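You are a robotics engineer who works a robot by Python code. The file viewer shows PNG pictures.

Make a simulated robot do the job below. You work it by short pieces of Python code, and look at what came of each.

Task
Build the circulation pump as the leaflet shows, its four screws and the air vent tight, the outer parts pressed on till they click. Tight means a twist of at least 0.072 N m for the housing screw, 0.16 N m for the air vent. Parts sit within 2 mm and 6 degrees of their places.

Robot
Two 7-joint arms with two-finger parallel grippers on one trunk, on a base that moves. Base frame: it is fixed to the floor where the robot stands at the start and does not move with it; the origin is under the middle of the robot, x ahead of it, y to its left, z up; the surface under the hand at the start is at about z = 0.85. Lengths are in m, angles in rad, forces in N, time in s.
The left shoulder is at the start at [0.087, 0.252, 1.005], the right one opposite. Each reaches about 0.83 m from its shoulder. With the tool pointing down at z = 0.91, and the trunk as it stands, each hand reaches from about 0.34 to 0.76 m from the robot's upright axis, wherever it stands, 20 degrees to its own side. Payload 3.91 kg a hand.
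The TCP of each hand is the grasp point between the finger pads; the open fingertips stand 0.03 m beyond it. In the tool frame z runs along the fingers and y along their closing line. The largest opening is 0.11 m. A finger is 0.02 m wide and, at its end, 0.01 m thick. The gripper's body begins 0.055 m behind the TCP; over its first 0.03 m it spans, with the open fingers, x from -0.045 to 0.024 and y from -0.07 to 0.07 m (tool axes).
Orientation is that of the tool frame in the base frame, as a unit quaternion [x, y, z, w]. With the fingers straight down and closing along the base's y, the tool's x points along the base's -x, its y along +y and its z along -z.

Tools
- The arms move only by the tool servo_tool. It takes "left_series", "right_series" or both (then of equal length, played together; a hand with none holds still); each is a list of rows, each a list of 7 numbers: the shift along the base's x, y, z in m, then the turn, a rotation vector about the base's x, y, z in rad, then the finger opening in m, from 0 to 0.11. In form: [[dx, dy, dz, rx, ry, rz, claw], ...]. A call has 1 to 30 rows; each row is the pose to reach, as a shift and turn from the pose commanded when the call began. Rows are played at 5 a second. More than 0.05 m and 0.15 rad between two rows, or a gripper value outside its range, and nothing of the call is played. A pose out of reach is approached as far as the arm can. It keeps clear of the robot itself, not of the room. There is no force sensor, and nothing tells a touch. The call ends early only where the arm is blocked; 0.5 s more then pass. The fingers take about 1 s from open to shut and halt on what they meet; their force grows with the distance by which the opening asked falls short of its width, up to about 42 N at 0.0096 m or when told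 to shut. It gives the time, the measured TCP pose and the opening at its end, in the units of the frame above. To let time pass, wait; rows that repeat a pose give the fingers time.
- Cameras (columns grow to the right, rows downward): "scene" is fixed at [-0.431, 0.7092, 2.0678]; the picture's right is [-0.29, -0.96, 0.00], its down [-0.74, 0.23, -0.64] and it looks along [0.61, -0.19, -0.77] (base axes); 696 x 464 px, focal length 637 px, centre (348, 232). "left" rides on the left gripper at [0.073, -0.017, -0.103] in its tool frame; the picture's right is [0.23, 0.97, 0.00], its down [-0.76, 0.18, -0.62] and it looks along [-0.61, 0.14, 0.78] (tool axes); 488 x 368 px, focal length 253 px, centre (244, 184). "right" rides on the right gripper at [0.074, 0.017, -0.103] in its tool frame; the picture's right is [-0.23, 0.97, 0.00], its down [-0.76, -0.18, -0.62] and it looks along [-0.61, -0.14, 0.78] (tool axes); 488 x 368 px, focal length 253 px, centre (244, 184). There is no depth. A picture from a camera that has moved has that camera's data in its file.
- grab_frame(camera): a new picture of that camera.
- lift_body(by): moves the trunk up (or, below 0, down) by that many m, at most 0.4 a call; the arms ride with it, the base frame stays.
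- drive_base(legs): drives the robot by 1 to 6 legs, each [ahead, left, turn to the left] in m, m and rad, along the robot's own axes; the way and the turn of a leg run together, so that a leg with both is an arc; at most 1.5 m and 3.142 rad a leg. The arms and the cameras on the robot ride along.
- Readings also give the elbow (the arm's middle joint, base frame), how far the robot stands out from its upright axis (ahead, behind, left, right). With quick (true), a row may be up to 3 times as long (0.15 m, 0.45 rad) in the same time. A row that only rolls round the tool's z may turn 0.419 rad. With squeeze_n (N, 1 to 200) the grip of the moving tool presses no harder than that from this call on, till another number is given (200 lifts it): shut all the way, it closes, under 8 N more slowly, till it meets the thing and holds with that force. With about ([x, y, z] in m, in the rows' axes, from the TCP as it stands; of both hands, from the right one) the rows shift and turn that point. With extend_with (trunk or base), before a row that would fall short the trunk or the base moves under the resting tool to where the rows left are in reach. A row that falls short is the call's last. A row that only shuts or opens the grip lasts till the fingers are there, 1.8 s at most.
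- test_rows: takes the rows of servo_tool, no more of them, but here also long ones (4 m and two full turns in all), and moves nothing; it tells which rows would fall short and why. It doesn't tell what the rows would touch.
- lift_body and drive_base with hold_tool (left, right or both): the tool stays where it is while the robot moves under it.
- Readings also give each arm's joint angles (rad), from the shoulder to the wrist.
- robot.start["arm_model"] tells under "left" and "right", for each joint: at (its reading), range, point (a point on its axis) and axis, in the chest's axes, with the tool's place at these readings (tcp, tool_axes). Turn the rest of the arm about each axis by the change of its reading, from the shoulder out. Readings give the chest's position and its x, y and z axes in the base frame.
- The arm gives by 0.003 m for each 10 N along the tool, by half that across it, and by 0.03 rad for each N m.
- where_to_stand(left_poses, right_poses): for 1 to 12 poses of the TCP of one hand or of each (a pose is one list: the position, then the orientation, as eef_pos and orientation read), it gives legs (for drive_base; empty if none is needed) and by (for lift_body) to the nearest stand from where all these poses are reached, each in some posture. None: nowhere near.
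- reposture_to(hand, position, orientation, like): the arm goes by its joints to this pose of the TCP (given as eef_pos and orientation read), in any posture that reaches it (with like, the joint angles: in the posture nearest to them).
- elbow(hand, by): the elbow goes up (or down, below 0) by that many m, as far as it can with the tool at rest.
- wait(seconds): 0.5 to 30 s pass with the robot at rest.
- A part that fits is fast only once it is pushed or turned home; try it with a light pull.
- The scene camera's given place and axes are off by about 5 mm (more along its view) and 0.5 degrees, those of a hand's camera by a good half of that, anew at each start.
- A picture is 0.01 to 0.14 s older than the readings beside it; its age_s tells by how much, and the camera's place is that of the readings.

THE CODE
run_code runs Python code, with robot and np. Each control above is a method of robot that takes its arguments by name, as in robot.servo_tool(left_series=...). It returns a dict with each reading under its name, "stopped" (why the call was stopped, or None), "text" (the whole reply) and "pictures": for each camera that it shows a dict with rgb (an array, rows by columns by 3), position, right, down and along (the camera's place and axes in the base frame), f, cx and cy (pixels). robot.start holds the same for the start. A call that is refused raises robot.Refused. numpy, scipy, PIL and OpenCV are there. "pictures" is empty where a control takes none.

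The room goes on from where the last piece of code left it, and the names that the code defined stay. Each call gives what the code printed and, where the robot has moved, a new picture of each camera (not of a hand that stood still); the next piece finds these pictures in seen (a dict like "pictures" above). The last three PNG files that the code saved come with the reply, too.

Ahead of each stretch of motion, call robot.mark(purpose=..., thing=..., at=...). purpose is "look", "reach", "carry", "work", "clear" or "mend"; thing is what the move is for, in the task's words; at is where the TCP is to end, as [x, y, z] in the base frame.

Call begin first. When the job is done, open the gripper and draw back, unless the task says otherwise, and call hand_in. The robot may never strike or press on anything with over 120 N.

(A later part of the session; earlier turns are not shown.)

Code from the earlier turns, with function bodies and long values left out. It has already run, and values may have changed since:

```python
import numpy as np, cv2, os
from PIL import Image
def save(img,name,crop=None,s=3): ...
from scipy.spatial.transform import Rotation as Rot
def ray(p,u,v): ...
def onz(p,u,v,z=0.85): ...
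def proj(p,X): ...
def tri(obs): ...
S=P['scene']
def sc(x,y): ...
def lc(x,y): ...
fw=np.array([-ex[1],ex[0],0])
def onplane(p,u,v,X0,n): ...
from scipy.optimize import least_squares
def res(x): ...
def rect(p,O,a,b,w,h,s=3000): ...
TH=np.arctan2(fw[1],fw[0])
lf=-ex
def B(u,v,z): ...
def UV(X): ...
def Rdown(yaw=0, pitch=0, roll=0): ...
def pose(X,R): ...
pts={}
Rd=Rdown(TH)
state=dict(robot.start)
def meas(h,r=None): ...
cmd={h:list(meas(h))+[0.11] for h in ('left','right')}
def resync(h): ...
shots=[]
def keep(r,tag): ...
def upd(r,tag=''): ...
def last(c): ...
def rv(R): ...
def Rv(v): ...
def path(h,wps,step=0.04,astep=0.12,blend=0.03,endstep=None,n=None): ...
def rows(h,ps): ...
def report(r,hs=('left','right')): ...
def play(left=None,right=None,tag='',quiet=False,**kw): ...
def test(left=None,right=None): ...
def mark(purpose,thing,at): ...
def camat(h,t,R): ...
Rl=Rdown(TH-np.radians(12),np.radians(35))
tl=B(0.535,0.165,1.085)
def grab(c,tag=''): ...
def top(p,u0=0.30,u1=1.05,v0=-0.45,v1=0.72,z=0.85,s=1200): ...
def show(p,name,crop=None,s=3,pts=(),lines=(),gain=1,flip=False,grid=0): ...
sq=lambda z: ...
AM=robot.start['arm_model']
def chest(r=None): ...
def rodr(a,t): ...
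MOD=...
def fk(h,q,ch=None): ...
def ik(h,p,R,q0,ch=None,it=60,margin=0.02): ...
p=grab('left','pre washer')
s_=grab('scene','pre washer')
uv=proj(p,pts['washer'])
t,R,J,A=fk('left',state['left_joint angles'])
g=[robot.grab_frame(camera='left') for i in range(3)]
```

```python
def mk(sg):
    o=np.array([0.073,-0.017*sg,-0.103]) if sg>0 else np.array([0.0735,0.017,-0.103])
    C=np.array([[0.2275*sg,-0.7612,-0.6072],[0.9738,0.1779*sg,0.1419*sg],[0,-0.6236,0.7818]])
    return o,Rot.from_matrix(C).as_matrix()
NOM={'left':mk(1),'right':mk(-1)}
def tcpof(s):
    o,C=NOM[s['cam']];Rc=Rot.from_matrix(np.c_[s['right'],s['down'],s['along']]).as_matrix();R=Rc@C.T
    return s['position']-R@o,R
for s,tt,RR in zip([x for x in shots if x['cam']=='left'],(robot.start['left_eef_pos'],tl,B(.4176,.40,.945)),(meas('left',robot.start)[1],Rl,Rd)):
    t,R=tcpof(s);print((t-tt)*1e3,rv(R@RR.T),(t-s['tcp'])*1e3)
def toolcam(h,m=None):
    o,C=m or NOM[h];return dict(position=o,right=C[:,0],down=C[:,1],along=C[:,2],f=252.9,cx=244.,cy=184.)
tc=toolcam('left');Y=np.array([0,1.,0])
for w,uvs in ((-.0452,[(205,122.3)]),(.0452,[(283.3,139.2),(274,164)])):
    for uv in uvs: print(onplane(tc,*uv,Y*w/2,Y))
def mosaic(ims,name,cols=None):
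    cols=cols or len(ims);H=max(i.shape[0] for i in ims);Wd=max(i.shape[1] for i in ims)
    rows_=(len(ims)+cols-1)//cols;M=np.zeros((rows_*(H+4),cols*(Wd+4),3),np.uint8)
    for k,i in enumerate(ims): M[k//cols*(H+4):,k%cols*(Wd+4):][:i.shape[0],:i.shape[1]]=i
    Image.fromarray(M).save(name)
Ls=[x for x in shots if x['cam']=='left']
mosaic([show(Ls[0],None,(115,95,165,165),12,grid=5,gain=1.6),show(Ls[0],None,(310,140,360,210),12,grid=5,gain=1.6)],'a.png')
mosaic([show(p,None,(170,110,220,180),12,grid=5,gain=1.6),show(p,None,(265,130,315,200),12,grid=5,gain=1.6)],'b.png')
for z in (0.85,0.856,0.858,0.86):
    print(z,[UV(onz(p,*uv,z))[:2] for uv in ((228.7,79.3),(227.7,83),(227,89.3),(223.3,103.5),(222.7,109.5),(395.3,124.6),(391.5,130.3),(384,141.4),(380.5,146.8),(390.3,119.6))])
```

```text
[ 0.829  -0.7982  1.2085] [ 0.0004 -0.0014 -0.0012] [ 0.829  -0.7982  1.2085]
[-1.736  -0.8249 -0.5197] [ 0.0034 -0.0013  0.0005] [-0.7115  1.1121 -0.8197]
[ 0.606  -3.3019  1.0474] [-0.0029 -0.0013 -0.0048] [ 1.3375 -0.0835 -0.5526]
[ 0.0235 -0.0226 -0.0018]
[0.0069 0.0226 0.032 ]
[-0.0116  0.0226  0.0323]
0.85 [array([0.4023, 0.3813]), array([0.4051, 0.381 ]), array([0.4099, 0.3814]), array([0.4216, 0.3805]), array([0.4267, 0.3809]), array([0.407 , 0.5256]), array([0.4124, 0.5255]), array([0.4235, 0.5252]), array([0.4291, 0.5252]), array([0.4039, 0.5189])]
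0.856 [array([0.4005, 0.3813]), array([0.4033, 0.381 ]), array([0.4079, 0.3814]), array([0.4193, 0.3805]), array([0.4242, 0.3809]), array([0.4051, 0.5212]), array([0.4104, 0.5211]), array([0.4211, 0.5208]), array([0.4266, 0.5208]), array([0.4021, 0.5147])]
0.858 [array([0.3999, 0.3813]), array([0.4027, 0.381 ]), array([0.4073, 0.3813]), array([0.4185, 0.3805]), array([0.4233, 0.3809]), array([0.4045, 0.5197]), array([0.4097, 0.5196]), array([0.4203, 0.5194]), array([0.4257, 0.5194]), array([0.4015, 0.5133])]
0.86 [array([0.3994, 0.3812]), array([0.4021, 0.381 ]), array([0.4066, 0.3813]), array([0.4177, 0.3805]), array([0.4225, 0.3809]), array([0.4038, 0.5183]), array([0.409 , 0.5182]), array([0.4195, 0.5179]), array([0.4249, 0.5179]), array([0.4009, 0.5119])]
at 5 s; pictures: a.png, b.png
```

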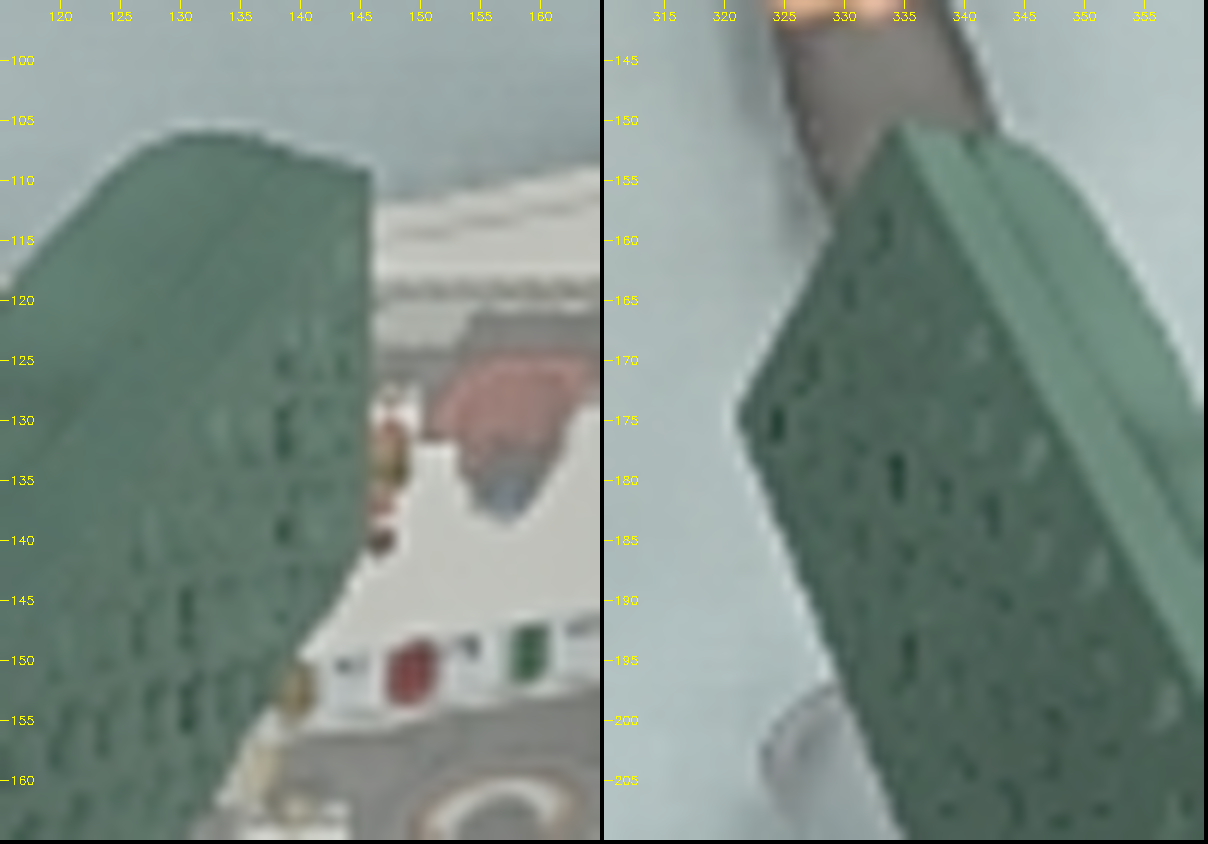

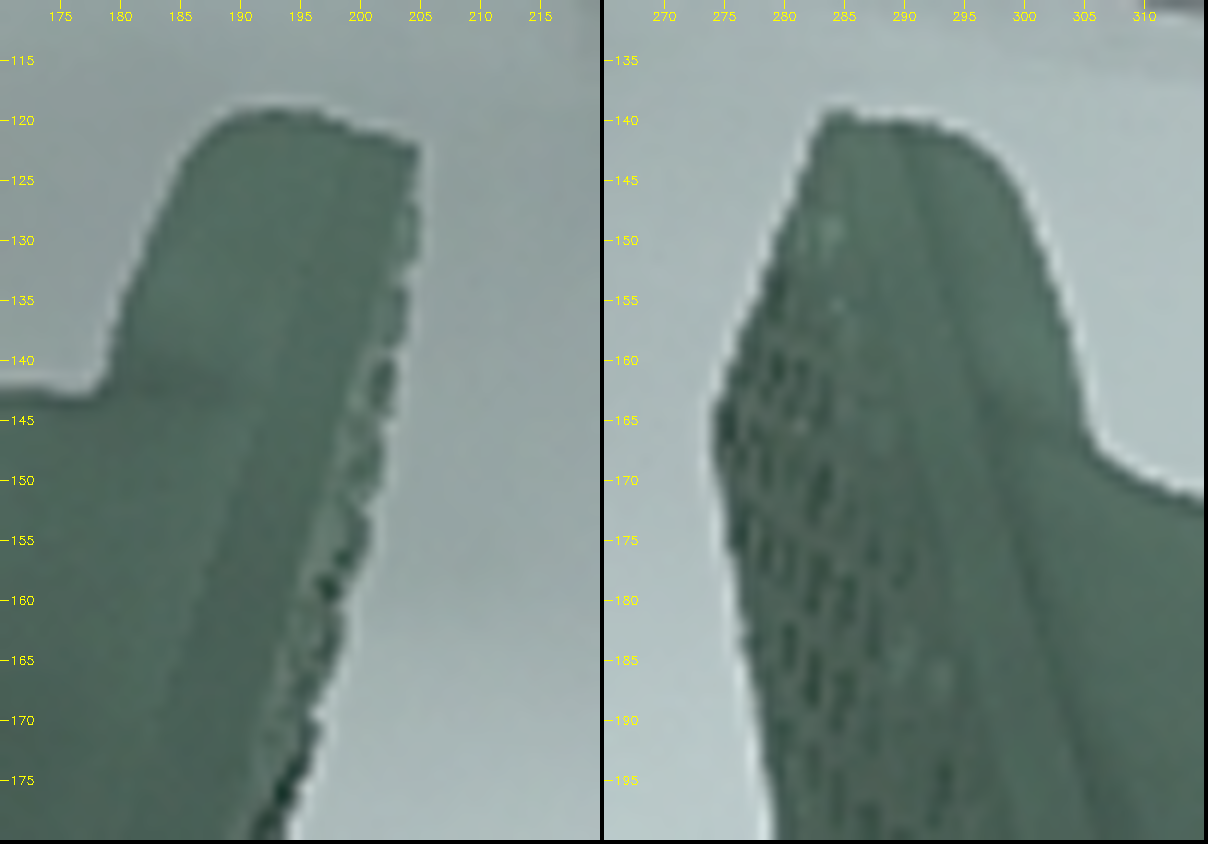

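```python
FT={'left':[(-1,1,.1102,146.0,109.2,1),(-1,-1,.1102,146.0,135.5,.3),(-1,1,.0452,205.0,122.2,1),(1,1,.1102,334.3,149.8,1),(1,-1,.1102,321,175,.7),(1,1,.0452,283.3,139.0,1),(1,-1,.0452,274,165,.7)]}
def mount(h,x): 
    o,C=NOM[h];return o+x[:3],Rv(x[3:6])@C
def res(x):
    tc=toolcam('left',mount('left',x));r=[]
    for sy,sx,w,u,v,wt in FT['left']: r+=list((proj(tc,[sx*x[6],sy*(w/2+x[7]),0.03])-[u,v])*wt/0.3)
    return np.r_[r,x[:3]/0.003,x[3:6]/0.005,x[7]/0.0003]
r_=least_squares(res,np.r_[np.zeros(6),0.01,0],x_scale=1e-3);print(r_.x*1e3,r_.fun)
mosaic([show(Ls[0],None,(60,0,245,90),8,grid=10,gain=1.2),show(s_,None,(330,230,450,320),8,grid=10,gain=1.3)],'a.png',1)
show(S,'b.png',(280,270,410,400),10,grid=10,gain=1.2)
```

```text
[ 1.1282  1.3788  0.0567  2.9046  0.6541 -2.8228  9.4013  0.4548] [-0.4517 -0.3095  0.0238  3.6209  0.8938 -0.5546 -0.2077  0.993   0.8077 -1.3669 -0.1566  0.0114 -0.884  -0.4506  0.3761  0.4596  0.0189  0.5809
  0.1308 -0.5646  1.516 ]
at 5 s; pictures: a.png, b.png
```

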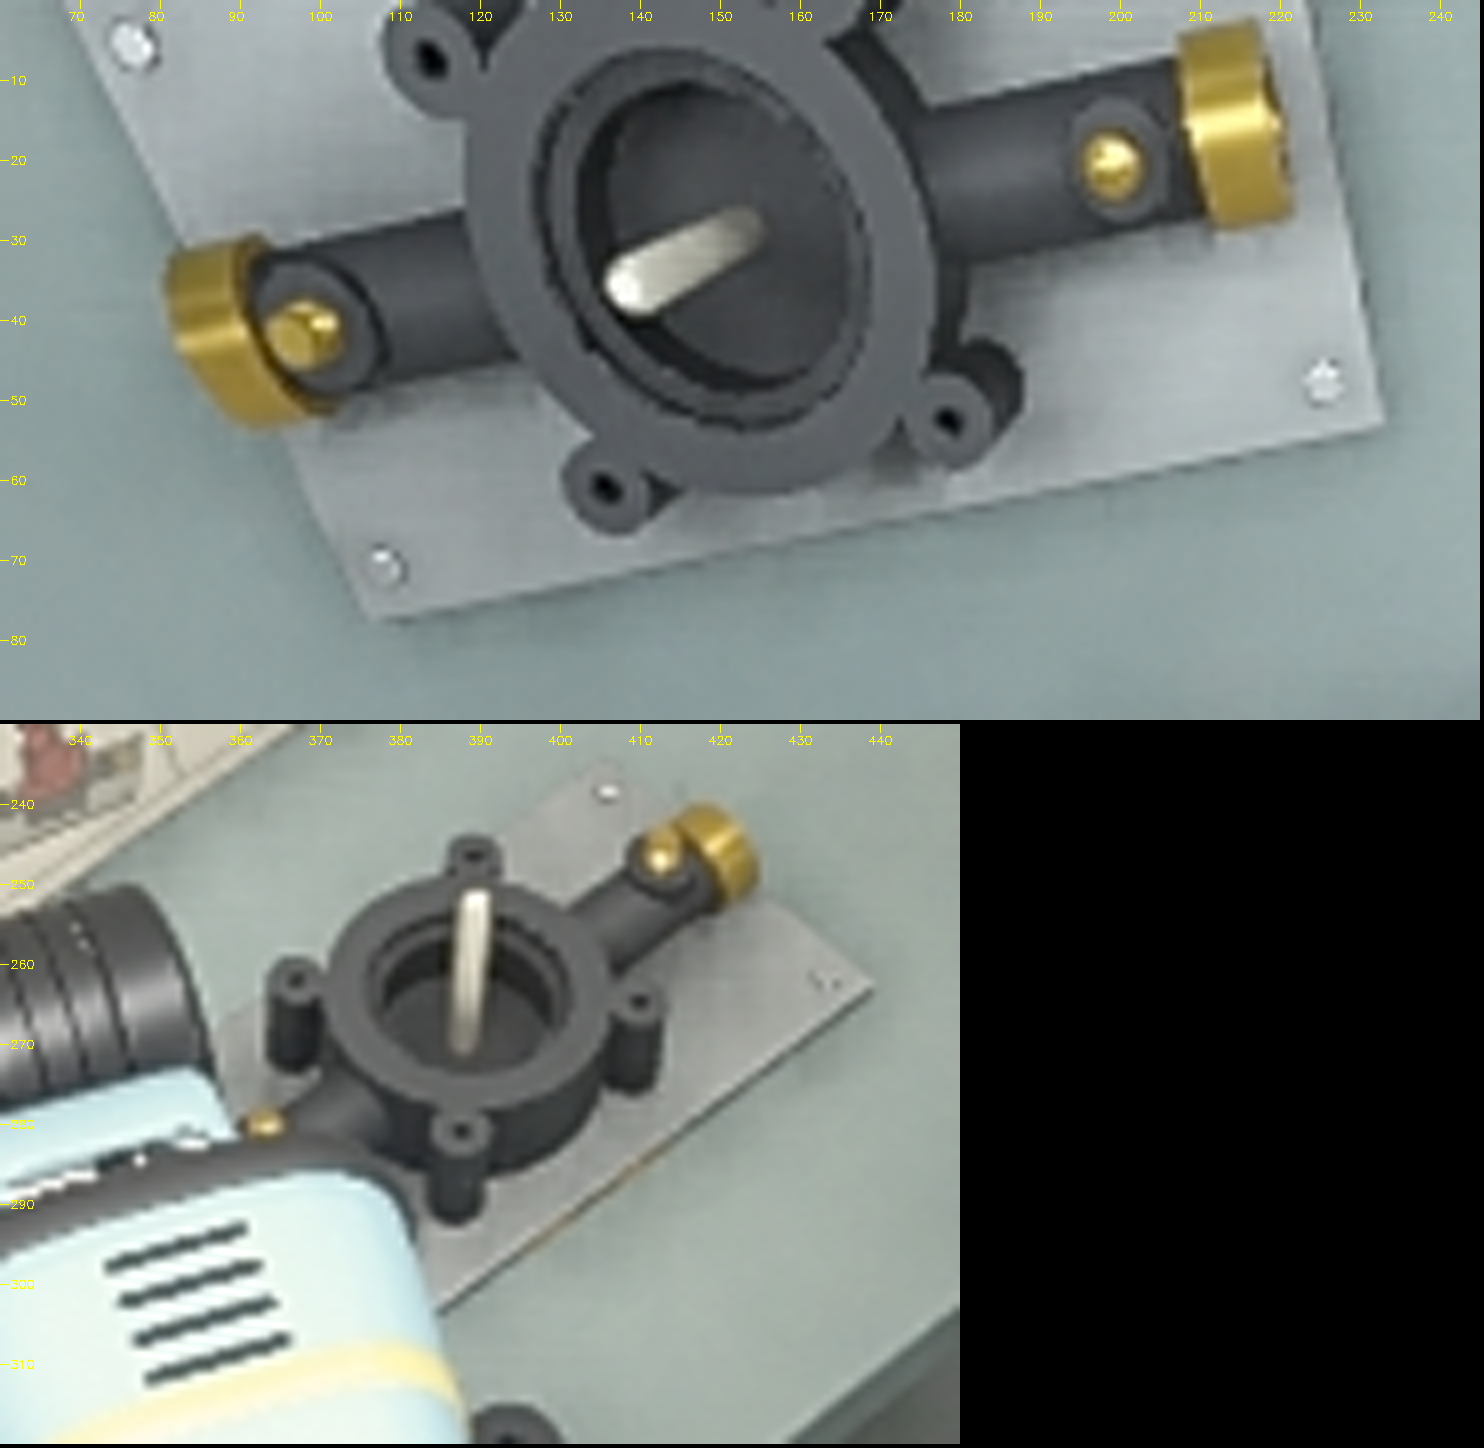

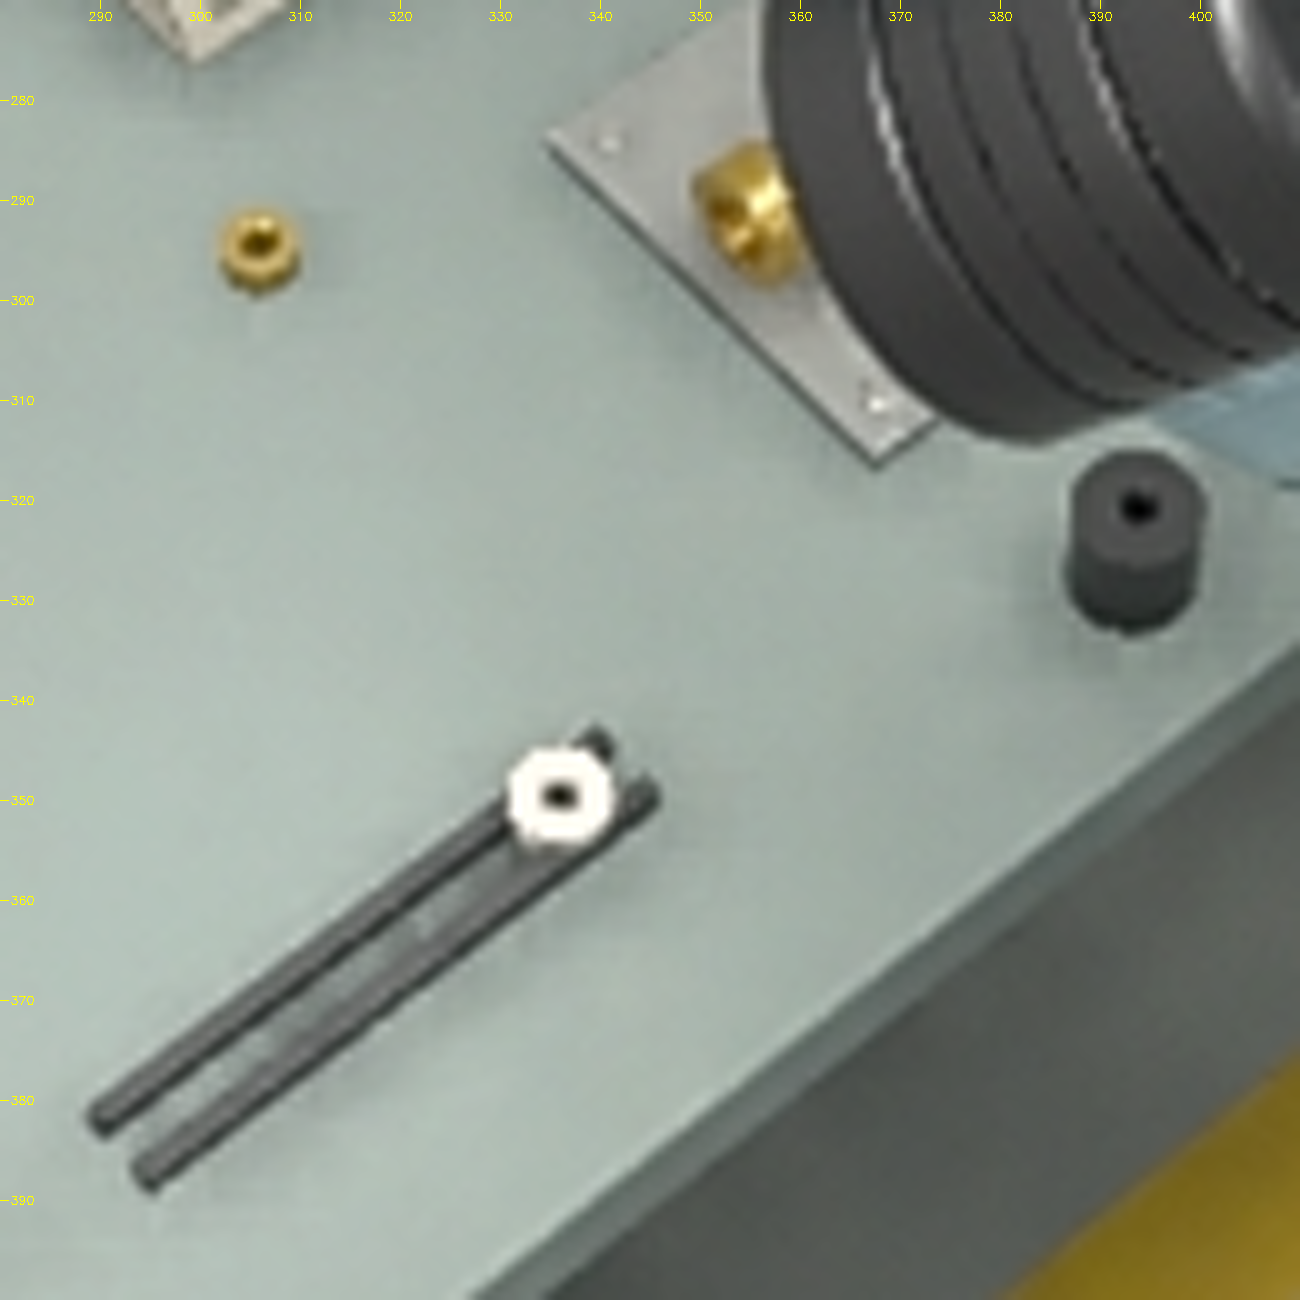

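```python
from scipy.ndimage import map_coordinates,gaussian_filter
FT['left'][1]=(-1,-1,.1102,146.0,135.5,0.02);FT['right']=[]
OBS=[] # (shot,name,u,v,sigma)
def obs(s,d,sig=0.4):
    for n,uv in d.items(): OBS.append((s,n,uv[0],uv[1],uv[2] if len(uv)>2 else sig))
Ssh=shots[0];assert Ssh['cam']=='scene'
obs(Ls[0],dict(hFR=(113.8,7.6),hBR=(135.8,60.9),hBL=(178.6,52.4),bFR=(76.5,6.0),bBR=(107.6,70.8),bBL=(225.4,47.7),tip=(138.8,36.0),nL=(198.6,20.8),nR=(96.8,42.8),bush=(*lc(636,931),0.6),oring=(*lc(254,653),0.7),disc=(*lc(311,768),0.6),drvtip=(*lc(537,863),0.7),leafBL=(*lc(666,833),0.8)))
obs(Ssh,dict(hBR=(389.3,246.5),hBL=(366.8,261.9),hFL=(387.6,280.8),hFR=(409.8,264.6),bBR=(405.9,238.2),bFR=(433.0,262.2),bBL=(341.0,283.8),bFL=(367.8,310.0),tip=(389.6,251.7),washer=(336.0,349.6),rotor=(393.7,320.7),bush=(305.8,294.3),railB=(290.2,381.3),railF=(294.6,386.7),nL=(363.2,279.5,0.6),nR=(412.7,245.0,0.6),oring=(*sc(141,695),0.5),disc=(*sc(277,734),0.5),drvtip=(*sc(493,703),0.6),leafBL=(*sc(570,648),0.8)),0.3)
obs(p,dict(bFL=(88.8,107.5),bBL=(101.6,195.0),nL=(36.2,177,0.8),washer=(250.4,105.4),railF=(393.4,127.4),railB=(382.2,144.1)))
CAL={'left':np.zeros(6),'right':np.zeros(6),'scene':np.zeros(6)};PT={};FING=np.array([0.0095,0.0003])
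SAMEZ=[['hFR','hBR','hBL','hFL'],['bFR','bBR','bBL','bFL'],['railB','railF']]
ZPRI={'railB':(0.859,0.003),'rotor':(0.88,0.01),'leafBL':(0.85,0.003)}
def cam(s,x=None,d=None):
    h=s['cam'];x=CAL[h] if x is None else x
    if h=='scene':
        C=Rv(x[3:])@Rot.from_matrix(np.c_[s['right'],s['down'],s['along']]).as_matrix();o=s['position']+x[:3]
    else:
        if '_t' not in s: s['_t'],s['_R']=tcpof(s)
        t,R=s['_t'],s['_R']
        if d is not None: t=t+d[:3];R=Rv(d[3:])@R
        o,C=mount(h,x);o=t+R@o;C=R@C
    return dict(position=o,right=C[:,0],down=C[:,1],along=C[:,2],f=s['f'],cx=s['cx'],cy=s['cy'],rgb=s['rgb'])
def BA(sp=0.0003,sr=0.0005,verbose=True):
    global FING
    names=sorted({o[1] for o in OBS});sh=[]
    for o in OBS:
        if not any(o[0] is s for s in sh): sh.append(o[0])
    for n in names:
        if n not in PT:
            oo=[(cam(s),u,v) for s,m,u,v,_ in OBS if m==n]
            PT[n]=tri(oo)[0] if len(oo)>1 else onz(*oo[0],ZPRI.get(n,(0.88,))[0])
    G=[[(names.index(n),u,v,sg) for s2,n,u,v,sg in OBS if s2 is s] for s in sh]
    G=[(np.array([g[0] for g in gg]),np.array([g[1:3] for g in gg]),np.array([g[3] for g in gg])) for gg in G]
    def un(x): return dict(left=x[:6],right=x[6:12],scene=x[12:18]),x[18:20],x[20:20+3*len(names)].reshape(-1,3),x[20+3*len(names):].reshape(-1,6)
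    def res(x):
        C,F,X,D=un(x);r=[]
        for s,(i,uv,sg),d in zip(sh,G,D): r.append(((proj(cam(s,C[s['cam']],d),X[i])-uv)/sg[:,None]).ravel())
        for h in FT:
            tc=toolcam(h,mount(h,C[h]))
            for sy,sx,w,u,v,wt in FT[h]: r.append((proj(tc,[sx*F[0],sy*(w/2+F[1]),0.03])-[u,v])*wt/0.4)
            r+=[C[h][:3]/0.003,C[h][3:]/0.005]
        r+=[C['scene'][:3]/0.007,C['scene'][3:]/0.009,[(F[0]-0.0095)/0.001,F[1]/0.0005],(D[:,:3]/sp).ravel(),(D[:,3:]/sr).ravel()]
        for g in SAMEZ:
            z=X[[names.index(n) for n in g if n in names],2];r.append((z-z.mean())/0.0001)
        for n,(z,sg) in ZPRI.items():
            if n in names: r.append([(X[names.index(n),2]-z)/sg])
        return np.concatenate(r)
    x0=np.r_[CAL['left'],CAL['right'],CAL['scene'],FING,np.concatenate([PT[n] for n in names]),np.zeros(6*len(sh))]
    r=least_squares(res,x0,x_scale=1e-3,loss='soft_l1',f_scale=2,max_nfev=12);C,F,X,D=un(r.x);CAL.update(C);FING=F
    sd=un(np.sqrt(np.diag(np.linalg.pinv(r.jac.T@r.jac))))
    for n,Xi in zip(names,X): PT[n]=Xi.copy()
    for s,d in zip(sh,D): s['_d']=d
    if verbose:
        for h in CAL: print(h,np.round(CAL[h]*1e3,2),'+-',np.round(sd[0][h]*1e3,2))
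        print('finger',F*1e3,'cost',r.cost,len(r.fun)-len(x0))
        for n,Xi,e in zip(names,X,sd[2]): print(n,UV(Xi),np.round(e*1e3,1))
        for s,(i,uv,sg),d in zip(sh,G,D):
            e=proj(cam(s,None,d),X[i])-uv;k=np.argmax(np.abs(e).max(1)/sg);print(s['cam'],s['tag'],'rms',np.round(np.sqrt((e**2).mean()),2),'worst',names[i[k]],np.round(e[k],2),np.round(d*1e3,2))
BA()
def circ(c,r,z=None,a0=0,a1=360,n=73):
    a=np.radians(np.linspace(a0,a1,n));c=np.array(c,float)
    if z is not None: c=np.r_[c[:2],z]
    return c+r*(np.cos(a)[:,None]*fw+np.sin(a)[:,None]*lf)
def edges(c,X,N,rng=3,pol=0,ch=None,mins=4):
    """subpixel edges near the projections of X along projected normals N. pol>0: brighter outward"""
    im=c['rgb'].astype(float)
    im=im if ch is None else (im@np.array(ch,float))[...,None]
    uv=proj(c,X);tg=np.gradient(uv,axis=0);tg/=np.linalg.norm(tg,axis=1)[:,None]+1e-12
    n=np.c_[tg[:,1],-tg[:,0]];sg=np.sign(((proj(c,X+N*1e-4)-uv)*n).sum(1));n*=sg[:,None]
    ts=np.arange(-rng-1,rng+1.01,0.2);out=[]
    for q,m,g in zip(uv,n,tg):
        if not(1<q[0]<im.shape[1]-1 and 1<q[1]<im.shape[0]-1): continue
        pp=q+ts[:,None,None]*m+np.array([-.7,0,.7])[None,:,None]*g
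        pr=np.stack([map_coordinates(im[...,k],[pp[...,1]-.5,pp[...,0]-.5],order=1,mode='nearest').mean(1) for k in range(im.shape[2])],1)
        d=gaussian_filter(pr,(2.5,0),order=(1,0))*5
        e=np.linalg.norm(d,axis=1)/np.sqrt(d.shape[1]) if pol==0 else d.mean(1)*pol
        i=5+np.argmax(e[5:-5])
        if e[i]<mins or e[i]<e[i-1] or e[i]<e[i+1]: continue
        den=e[i-1]-2*e[i]+e[i+1];out.append(q+m*(ts[i]+(0.1*(e[i-1]-e[i+1])/den if den<0 else 0)))
    return np.array(out).reshape(-1,2)
def onzs(c,uv,z):
    d=c['along']+np.outer((uv[:,0]-c['cx'])/c['f'],c['right'])+np.outer((uv[:,1]-c['cy'])/c['f'],c['down'])
    return c['position']+d*((z-c['position'][2])/d[:,2])[:,None]
def fitcirc(c,X,r,arcs=((0,360),),rng=3,pol=0,ch=None,fixr=False,it=3,mins=4):
    X=np.array(X,float)
    for k in range(it):
        E=[]
        for a0,a1 in arcs:
            C=circ(X,r,None,a0,a1,max(5,int(abs(a1-a0)/5)));E.append(edges(c,C,(C-X)/r,rng if k==0 else min(rng,1.6),pol,ch,mins))
        E=np.concatenate(E);Q=onzs(c,E,X[2])[:,:2]
        f=least_squares(lambda x:(np.linalg.norm(Q-x[:2],axis=1)-(r if fixr else x[2]))*1e3,np.r_[X[:2],r],loss='cauchy',f_scale=0.2,x_scale=1e-3)
        X[:2]=f.x[:2];r=r if fixr else f.x[2]
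    return X,r,np.median(np.abs(f.fun)),E
c=cam(p);z=PT['washer'][2]
for rr,arcs in ((0.011,((-110,110),)),(0.0042,((0,360),))):
    X,r0,e,E=fitcirc(c,PT['washer'],rr,arcs);print(UV(X),r0,e,len(E))
```

```text
left [ 0.71  1.39  1.57  0.15 -1.06 -0.03] +- [0.73 0.52 0.86 2.64 4.06 2.66]
right [-0.  0.  0. -0. -0. -0.] +- [3. 3. 3. 5. 5. 5.]
scene [-1.18  0.02  0.9  -0.75  0.35 -0.19] +- [4.97 5.39 5.28 3.63 4.16 3.09]
finger [9.4166 0.0793] cost 67.32568067403233 47
bBL [0.5371 0.2812 0.8625] [2.  0.9 2.4]
bBR [0.5351 0.0746 0.8621] [2.3 1.7 2.5]
bFL [0.4425 0.2832 0.8626] [1.8 0.8 2.4]
bFR [0.4427 0.0765 0.863 ] [1.9 1.7 2.4]
bush [0.5708 0.359  0.8555] [2.1 1.1 3. ]
disc [0.704  0.5525 0.8548] [2.4 2.  3.2]
drvtip [0.6192 0.4127 0.8533] [2.4 1.5 3.9]
hBL [0.5266 0.2112 0.8931] [1.8 1.1 2.5]
hBR [0.5252 0.1418 0.8932] [1.9 1.4 2.5]
hFL [0.4619 0.2076 0.8931] [6.  2.4 2.5]
hFR [0.456  0.1425 0.8932] [1.7 1.4 2.5]
leafBL [0.6237 0.3349 0.8492] [2.2 1.5 2.7]
nL [0.4924 0.2534 0.8954] [1.5 0.8 1.6]
nR [0.4901 0.1005 0.9023] [2.2 2.4 4.8]
oring [0.8071 0.61   0.8474] [3.  2.4 3.5]
railB [0.4224 0.5192 0.8588] [0.8 1.1 1.3]
railF [0.4066 0.5196 0.8588] [0.8 1.  1.3]
rotor [0.3787 0.2675 0.8798] [ 5.8  2.9 10. ]
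tip [0.4906 0.1787 0.9398] [1.6 1.3 2.8]
washer [0.4141 0.402  0.8611] [1.1 0.8 2.7]
left start rms 0.35 worst bBL [ 0.62 -1.02] [-0.03  0.34 -0.18  0.29  0.04 -0.14]
scene start rms 0.5 worst hFL [-0.05 -2.2 ] [-0. -0.  0. -0. -0.  0.]
left pre washer rms 0.92 worst bBL [-0.3  3. ] [ 0.68  0.25  0.43 -0.01 -0.31  0.07]
[0.4133 0.4023 0.8611] 0.011175282609506138 0.060770526135939425 44
[0.4131 0.4023 0.8611] 0.004228996508032321 0.07625725019216531 72
at 5 s; pictures: none, as the robot has not moved
```

```python
BA(verbose=False);BA(verbose=False);BA()
c=cam(p);z=PT['washer'][2]
for rr,arcs in ((0.011,((-110,110),)),(0.0042,((0,360),))):
    X,r0,e,E=fitcirc(c,PT['washer'],rr,arcs);print(UV(X),r0,e,len(E))
```

```text
left [ 1.19  1.14  0.1   1.16  1.12 -2.51] +- [0.67 0.5  0.79 2.44 3.65 2.67]
right [-0. -0.  0. -0.  0.  0.] +- [3. 3. 3. 5. 5. 5.]
scene [-2.77  4.78  3.86 -4.38  1.31 -1.91] +- [4.96 5.52 5.25 3.65 4.2  3.06]
finger [9.5505 0.4544] cost 8.920931611896929 47
bBL [0.5377 0.2789 0.8572] [1.5 0.7 1.4]
bBR [0.5353 0.07   0.8572] [1.8 1.3 1.5]
bFL [0.4443 0.2798 0.8572] [1.1 0.6 1.5]
bFR [0.4415 0.072  0.8572] [1.6 1.2 1.5]
bush [0.5679 0.3589 0.8581] [1.9 1.  2.7]
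disc [0.7003 0.5522 0.8575] [2.2 1.9 3. ]
drvtip [0.6157 0.4126 0.8566] [2.2 1.4 3.7]
hBL [0.5247 0.211  0.8951] [1.5 1.  2. ]
hBR [0.5237 0.1411 0.8951] [1.7 1.2 2. ]
hFL [0.4548 0.2115 0.8951] [1.7 1.1 2. ]
hFR [0.4544 0.1418 0.8951] [1.5 1.1 2. ]
leafBL [0.6209 0.335  0.8508] [2.1 1.5 2.7]
nL [0.4911 0.2529 0.8958] [1.4 0.8 1.5]
nR [0.4895 0.0967 0.8975] [2.  2.1 4.3]
oring [0.8026 0.6096 0.8504] [2.8 2.3 3.3]
railB [0.4204 0.5191 0.8595] [0.7 1.  1.3]
railF [0.4047 0.5195 0.8595] [0.6 1.  1.3]
rotor [0.3765 0.2665 0.88  ] [ 5.7  2.9 10. ]
tip [0.4896 0.1767 0.9381] [1.5 1.2 2.7]
washer [0.4113 0.4016 0.8648] [0.9 0.7 2.4]
left start rms 0.15 worst tip [-0.42  0.01] [-0.01 -0.06 -0.03 -0.02  0.02  0.02]
scene start rms 0.23 worst nL [-0.01  1.08] [-0.  0. -0. -0.  0. -0.]
left pre washer rms 0.1 worst nL [-0.14  0.26] [ 0.01  0.06  0.01  0.   -0.01  0.02]
[0.4115 0.4017 0.8648] 0.011030394181121655 0.0655456986700968 44
[0.4112 0.4017 0.8648] 0.004174149066000121 0.07438632396442436 72
at 5 s; pictures: none, as the robot has not moved
```

```python
TRUE={}
def look(h,tag=''):
    s=grab(h,tag);s['_t'],s['_R']=tcpof(s);TRUE[h]=(s['_t'],s['_R'])
    print(h,'TCP',UV(s['_t']),'err mm',np.round(UV(s['_t']-cmd[h][0])*1e3,2),'rot mrad',np.round(UV(rv(s['_R']@cmd[h][1].T))*1e3,1),'w',state[h+'_width'])
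    return s
def sync(h):
    cmd[h][0],cmd[h][1]=TRUE[h][0].copy(),TRUE[h][1].copy()
look('left');sync('left')
Wc=B(0.4113,0.4017,0.8648)
r=play(left=path('left',[(B(0.4113,0.4017,0.897),Rd,0.034)]))
p=look('left','washer low');c=cam(p)
for rr,arcs in ((0.011,((-60,60),)),(0.0042,((0,360),))):
    X,r0,e,E=fitcirc(c,Wc,rr,arcs);print(UV(X),r0,e,len(E))
uv=proj(c,Wc)
show(c,'a.png',(uv[0]-60,uv[1]-50,uv[0]+60,uv[1]+50),9,lines=[circ(X,.011),circ(X,.011,.8605,120,240)],grid=10)
```

```text
left TCP [0.4168 0.3967 0.946 ] err mm [-0.79 -3.26  1.05] rot mrad [-3.2 -0.  -4.8] w 0.0452
left t 5.7 uvz [0.4127 0.4034 0.8971] err mm [1.41 1.66 0.1 ] rot err [ 0.0008 -0.0039  0.0024] w 0.0337 q [1.611, 2.379, -1.058, 2.286, 1.934, -1.367, 0.4]
left TCP [0.4124 0.4024 0.8976] err mm [1.14 0.73 0.61] rot mrad [ 0.6 -6.8  1.5] w 0.0337
[0.4118 0.401  0.8648] 0.010993291242484517 0.05763467746188085 24
[0.4122 0.4009 0.8648] 0.004878922504291403 0.08316828452136416 72
at 6 s; pictures: scene, left, a.png
```

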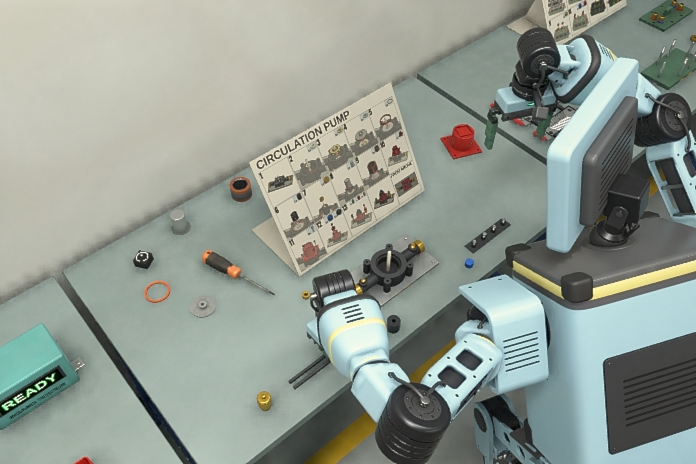

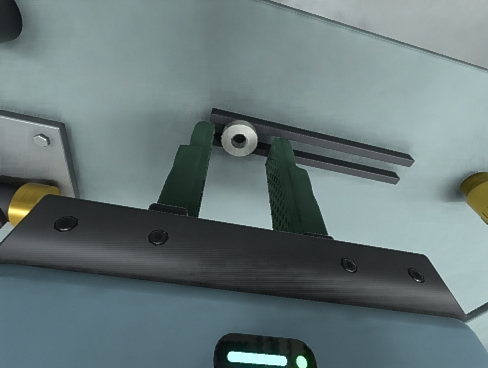

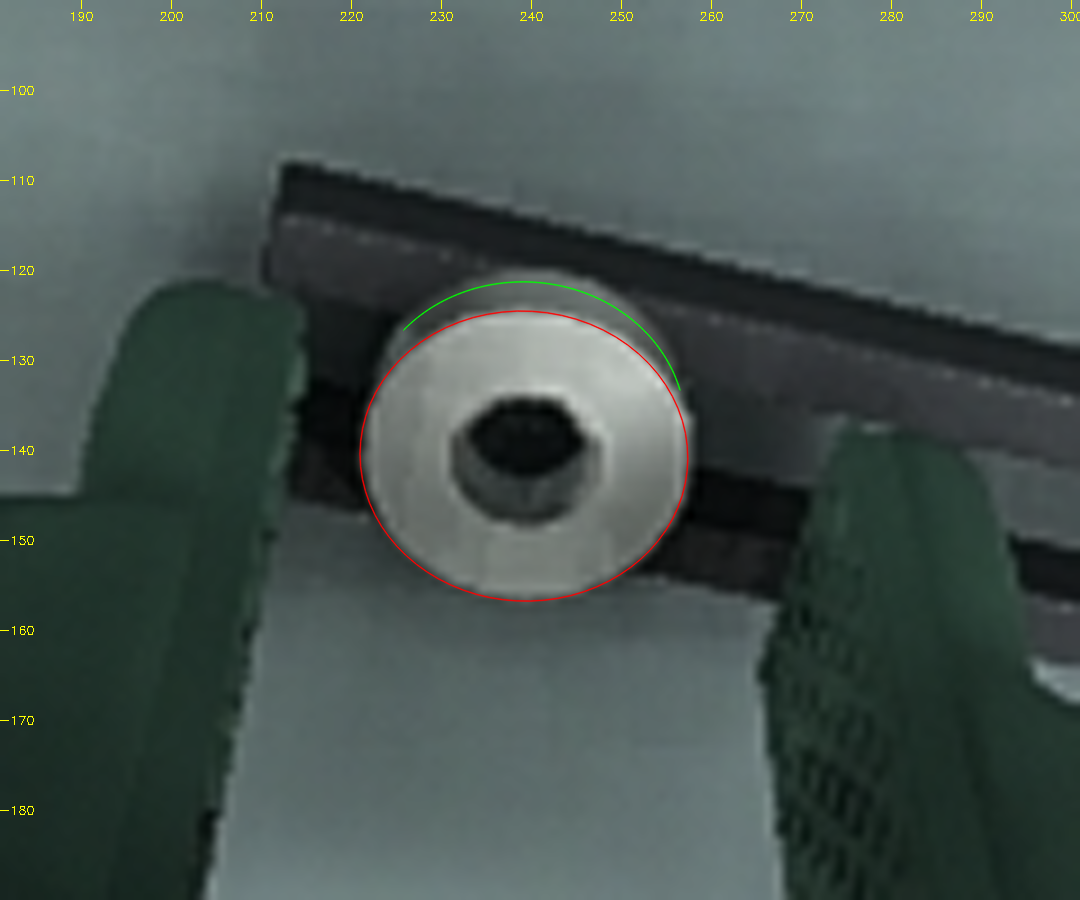

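```python
def rel(h,du=0,dv=0,dz=0): return cmd[h][0]+B(du,dv,dz)
def grip(h,w,n=None,tag=''):
    kw={} if n is None else dict(squeeze_n=n)
    return play(**{h:[(cmd[h][0],cmd[h][1],w)]},**kw)
obs(p,dict(washer=tuple(proj(c,X))),0.2)
play(left=path('left',[(rel('left',-0.0005,-0.0014,-0.0075),None,None)]),quiet=True)
grip('left',0.0,15)
p=look('left','washer gripped');c=cam(p)
for rr,arcs in ((0.011,((-50,50),)),(0.0049,((0,360),))):
    X,r0,e,E=fitcirc(c,Wc,rr,arcs);print(UV(X),r0,e,len(E))
uv=proj(c,Wc)
show(c,'a.png',(uv[0]-60,uv[1]-50,uv[0]+60,uv[1]+50),9,lines=[circ(X,.011),circ(X,.011,.859,120,240)],grid=10,gain=1.3)
```

```text
left t 7.8 uvz [0.4105 0.4029 0.8902] err mm [-0.26  2.6   0.7 ] rot err [ 0.0028 -0.0035  0.0024] w 0.0213 q [1.609, 2.377, -1.08, 2.299, 1.916, -1.346, 0.407]
left TCP [0.4098 0.4032 0.8904] err mm [-1.02  2.86  0.88] rot mrad [ 3.7 -4.4  3.1] w 0.0213
[0.4106 0.4032 0.8648] 0.01076778347446966 0.031726306567661164 20
[0.4107 0.4032 0.8648] 0.004946428887609299 0.0731711390100612 72
at 8 s; pictures: scene, left, a.png
```

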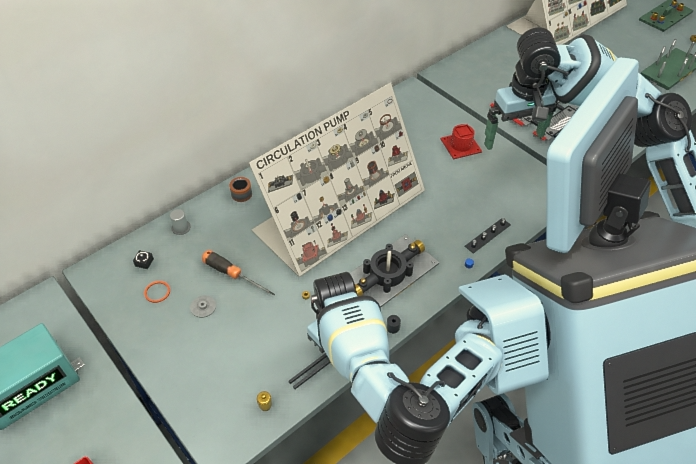

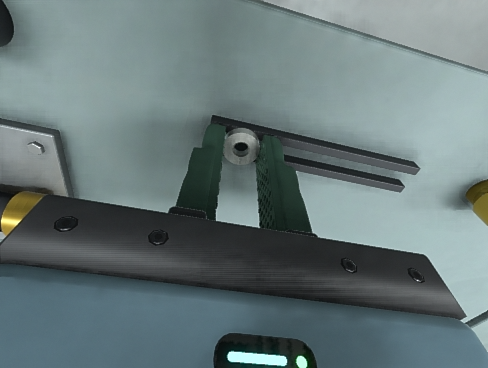

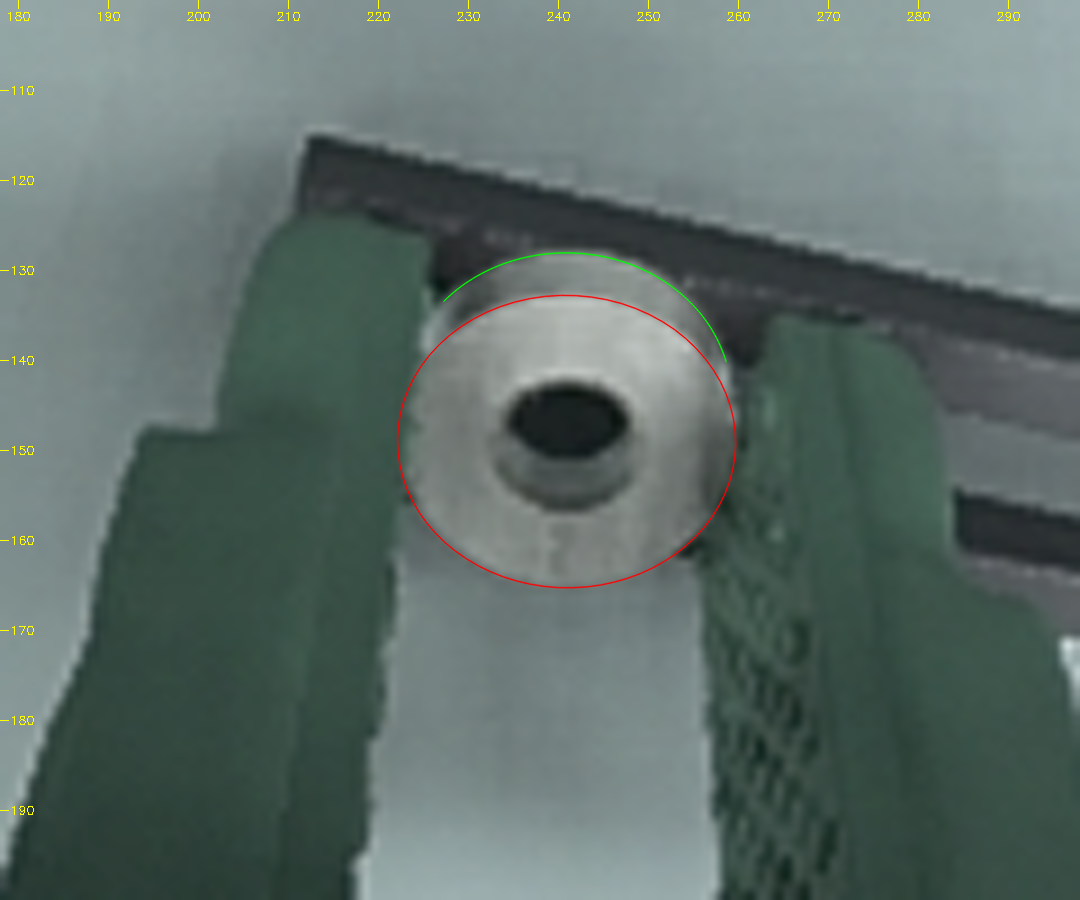

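```python
def topv(c,u,v,z,hw=0.02,s=10000,hv=None,gain=1,lines=()):
    hv=hv or hw
    a=rect(c,B(u+hw,v+hv,z),-lf,-fw,2*hv,2*hw,s)
    if gain!=1: a=(255*(a/255.)**(1/gain)).astype(np.uint8)
    for k in range(int(np.ceil((v-hv)*200)),int((v+hv)*200)+1):
        x=int(round((v+hv-k/200)*s));cv2.line(a,(x,0),(x,6),(255,255,0),1)
        if k%2==0: cv2.putText(a,str(k*5),(x-12,18),0,0.4,(255,255,0),1)
    for k in range(int(np.ceil((u-hw)*200)),int((u+hw)*200)+1):
        y=int(round((u+hw-k/200)*s));cv2.line(a,(0,y),(6,y),(255,255,0),1)
        if k%2==0: cv2.putText(a,str(k*5),(8,y+4),0,0.4,(255,255,0),1)
    cols=[(255,0,0),(0,255,0),(0,128,255),(255,255,0),(255,0,255),(0,255,255)]
    for i,l in enumerate(lines):
        l=np.asarray(l);q=np.c_[(v+hv-l@lf)*s,(u+hw-l@fw)*s];cv2.polylines(a,[np.round(q*16).astype(np.int32)],False,cols[i%6],1,cv2.LINE_AA,4)
    return a
def bytag(t,h='left'): return [s for s in shots if s['tag']==t and s['cam']==h][-1]
T3=[bytag(t) for t in ('pre washer','washer low','washer gripped')]
ims=[]
for s in T3:
    c=cam(s);ims+=[topv(c,.412,.515,.8595,0.015,12000,gain=1.4),topv(c,.41,.385,.8595,0.015,12000,gain=1.4),topv(c,.442,.28,.8572,0.015,12000,gain=1.2)]
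mosaic(ims,'a.png',3)
def lineoff(c,A,Bp,N,rng=3,pol=0):
    X=np.linspace(A,Bp,25);E=edges(c,X,np.tile(N,(25,1)),rng,pol);Q=onzs(c,E,A[2]);return np.median(Q@np.abs(N)*0+Q@N)
for s in T3:
    c=cam(s)
    print(s['tag'],'rail end v',lineoff(c,B(.419,.519,.8595),B(.422,.519,.8595),lf,pol=1),'rail back u',lineoff(c,B(.423,.46,.8595),B(.423,.51,.8595),fw,pol=1),'plate v',lineoff(c,B(.44,.291,.8505),B(.46,.291,.8505),lf,pol=1),'plate u',-lineoff(c,B(.432,.26,.8505),B(.432,.285,.8505),-fw,pol=1), UV(s['_t']),UV(s['tcp']))
```

```text
pre washer rail end v 0.5193959021085485 rail back u 0.42291620288307896 plate v 0.29212156343264 plate u 0.4321329536866981 [0.4168 0.3967 0.946 ] [0.4156 0.3974 0.9466]
washer low rail end v 0.5180089827866968 rail back u 0.4229357288458638 plate v 0.2913119605181333 plate u 0.4328206886609214 [0.4124 0.4024 0.8976] [0.4127 0.4034 0.8971]
washer gripped rail end v 0.5198441949529935 rail back u 0.4213509855445686 plate v 0.29285502423261095 plate u 0.4312289387158737 [0.4098 0.4032 0.8904] [0.4105 0.4029 0.8902]
at 8 s; pictures: a.png
```

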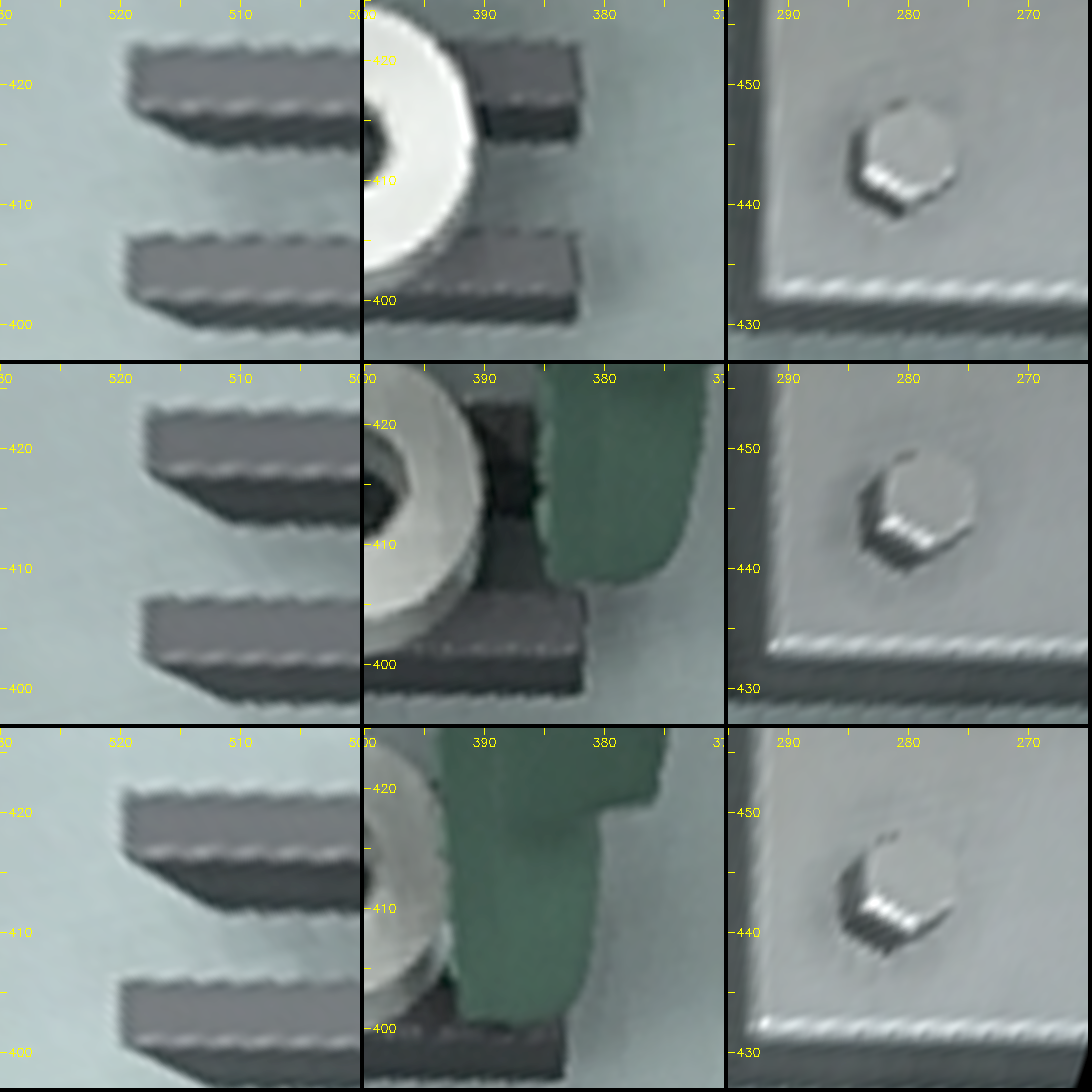

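```python
def fuse(s):
    t,R=tcpof(s);s['_t']=(t+s['tcp'])/2;s['_R']=Rv(0.45*rv(s['R']@R.T))@R
for s in shots:
    if s['cam']!='scene': fuse(s)
ERR={'left':[],'right':[]}
def look(h,tag='',quiet=False):
    s=grab(h,tag);fuse(s);TRUE[h]=(s['_t'],s['_R']);s['cmd']=[np.copy(x) for x in cmd[h]]
    e=np.r_[UV(s['_t']-cmd[h][0]),UV(rv(s['_R']@cmd[h][1].T))]*1e3;ERR[h].append((tag,e))
    if not quiet: print(h,tag,'TCP',UV(s['_t']),'err mm',np.round(e[:3],2),'rot mrad',np.round(e[3:],1),'w',state[h+'_width'])
    return s
cmd['left'][0]=cmd['left'][0]+B(0.0001,0.0018,0);cmd['left'][1]=Rv(B(0.002,-0.003,0.002))@cmd['left'][1]
HC=B(0.4895,0.1764,0.895)
mark('carry','thrust washer (step 2)',HC+[0,0,0.03])
top_=B(0.4895,0.1764,0.992)
r=play(left=path('left',[(rel('left',0,0,0.06),Rd,None),(B(0.455,0.28,0.995),None,None),(top_,None,None)],blend=0.05))
p=look('left','washer over');c=cam(p)
show(c,'a.png',(90,0,400,240),4.5,grid=10,gain=1.5,pts=[PT[n] for n in ('hFL','hFR','hBL','hBR','tip','bFL','bFR','nL','nR')])
```

```text
left t 10.3 uvz [0.4888 0.1766 0.9953] err mm [-0.68  0.24  3.3 ] rot err [0.0031 0.0047 0.0024] w 0.0213 q [0.648, 2.197, 0.251, 2.154, 2.243, -1.445, 1.03]
left washer over TCP [0.4884 0.177  0.9942] err mm [-1.13  0.55  2.18] rot mrad [3.7 3.6 1.9] w 0.0213
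at 10 s; pictures: scene, left, a.png
```

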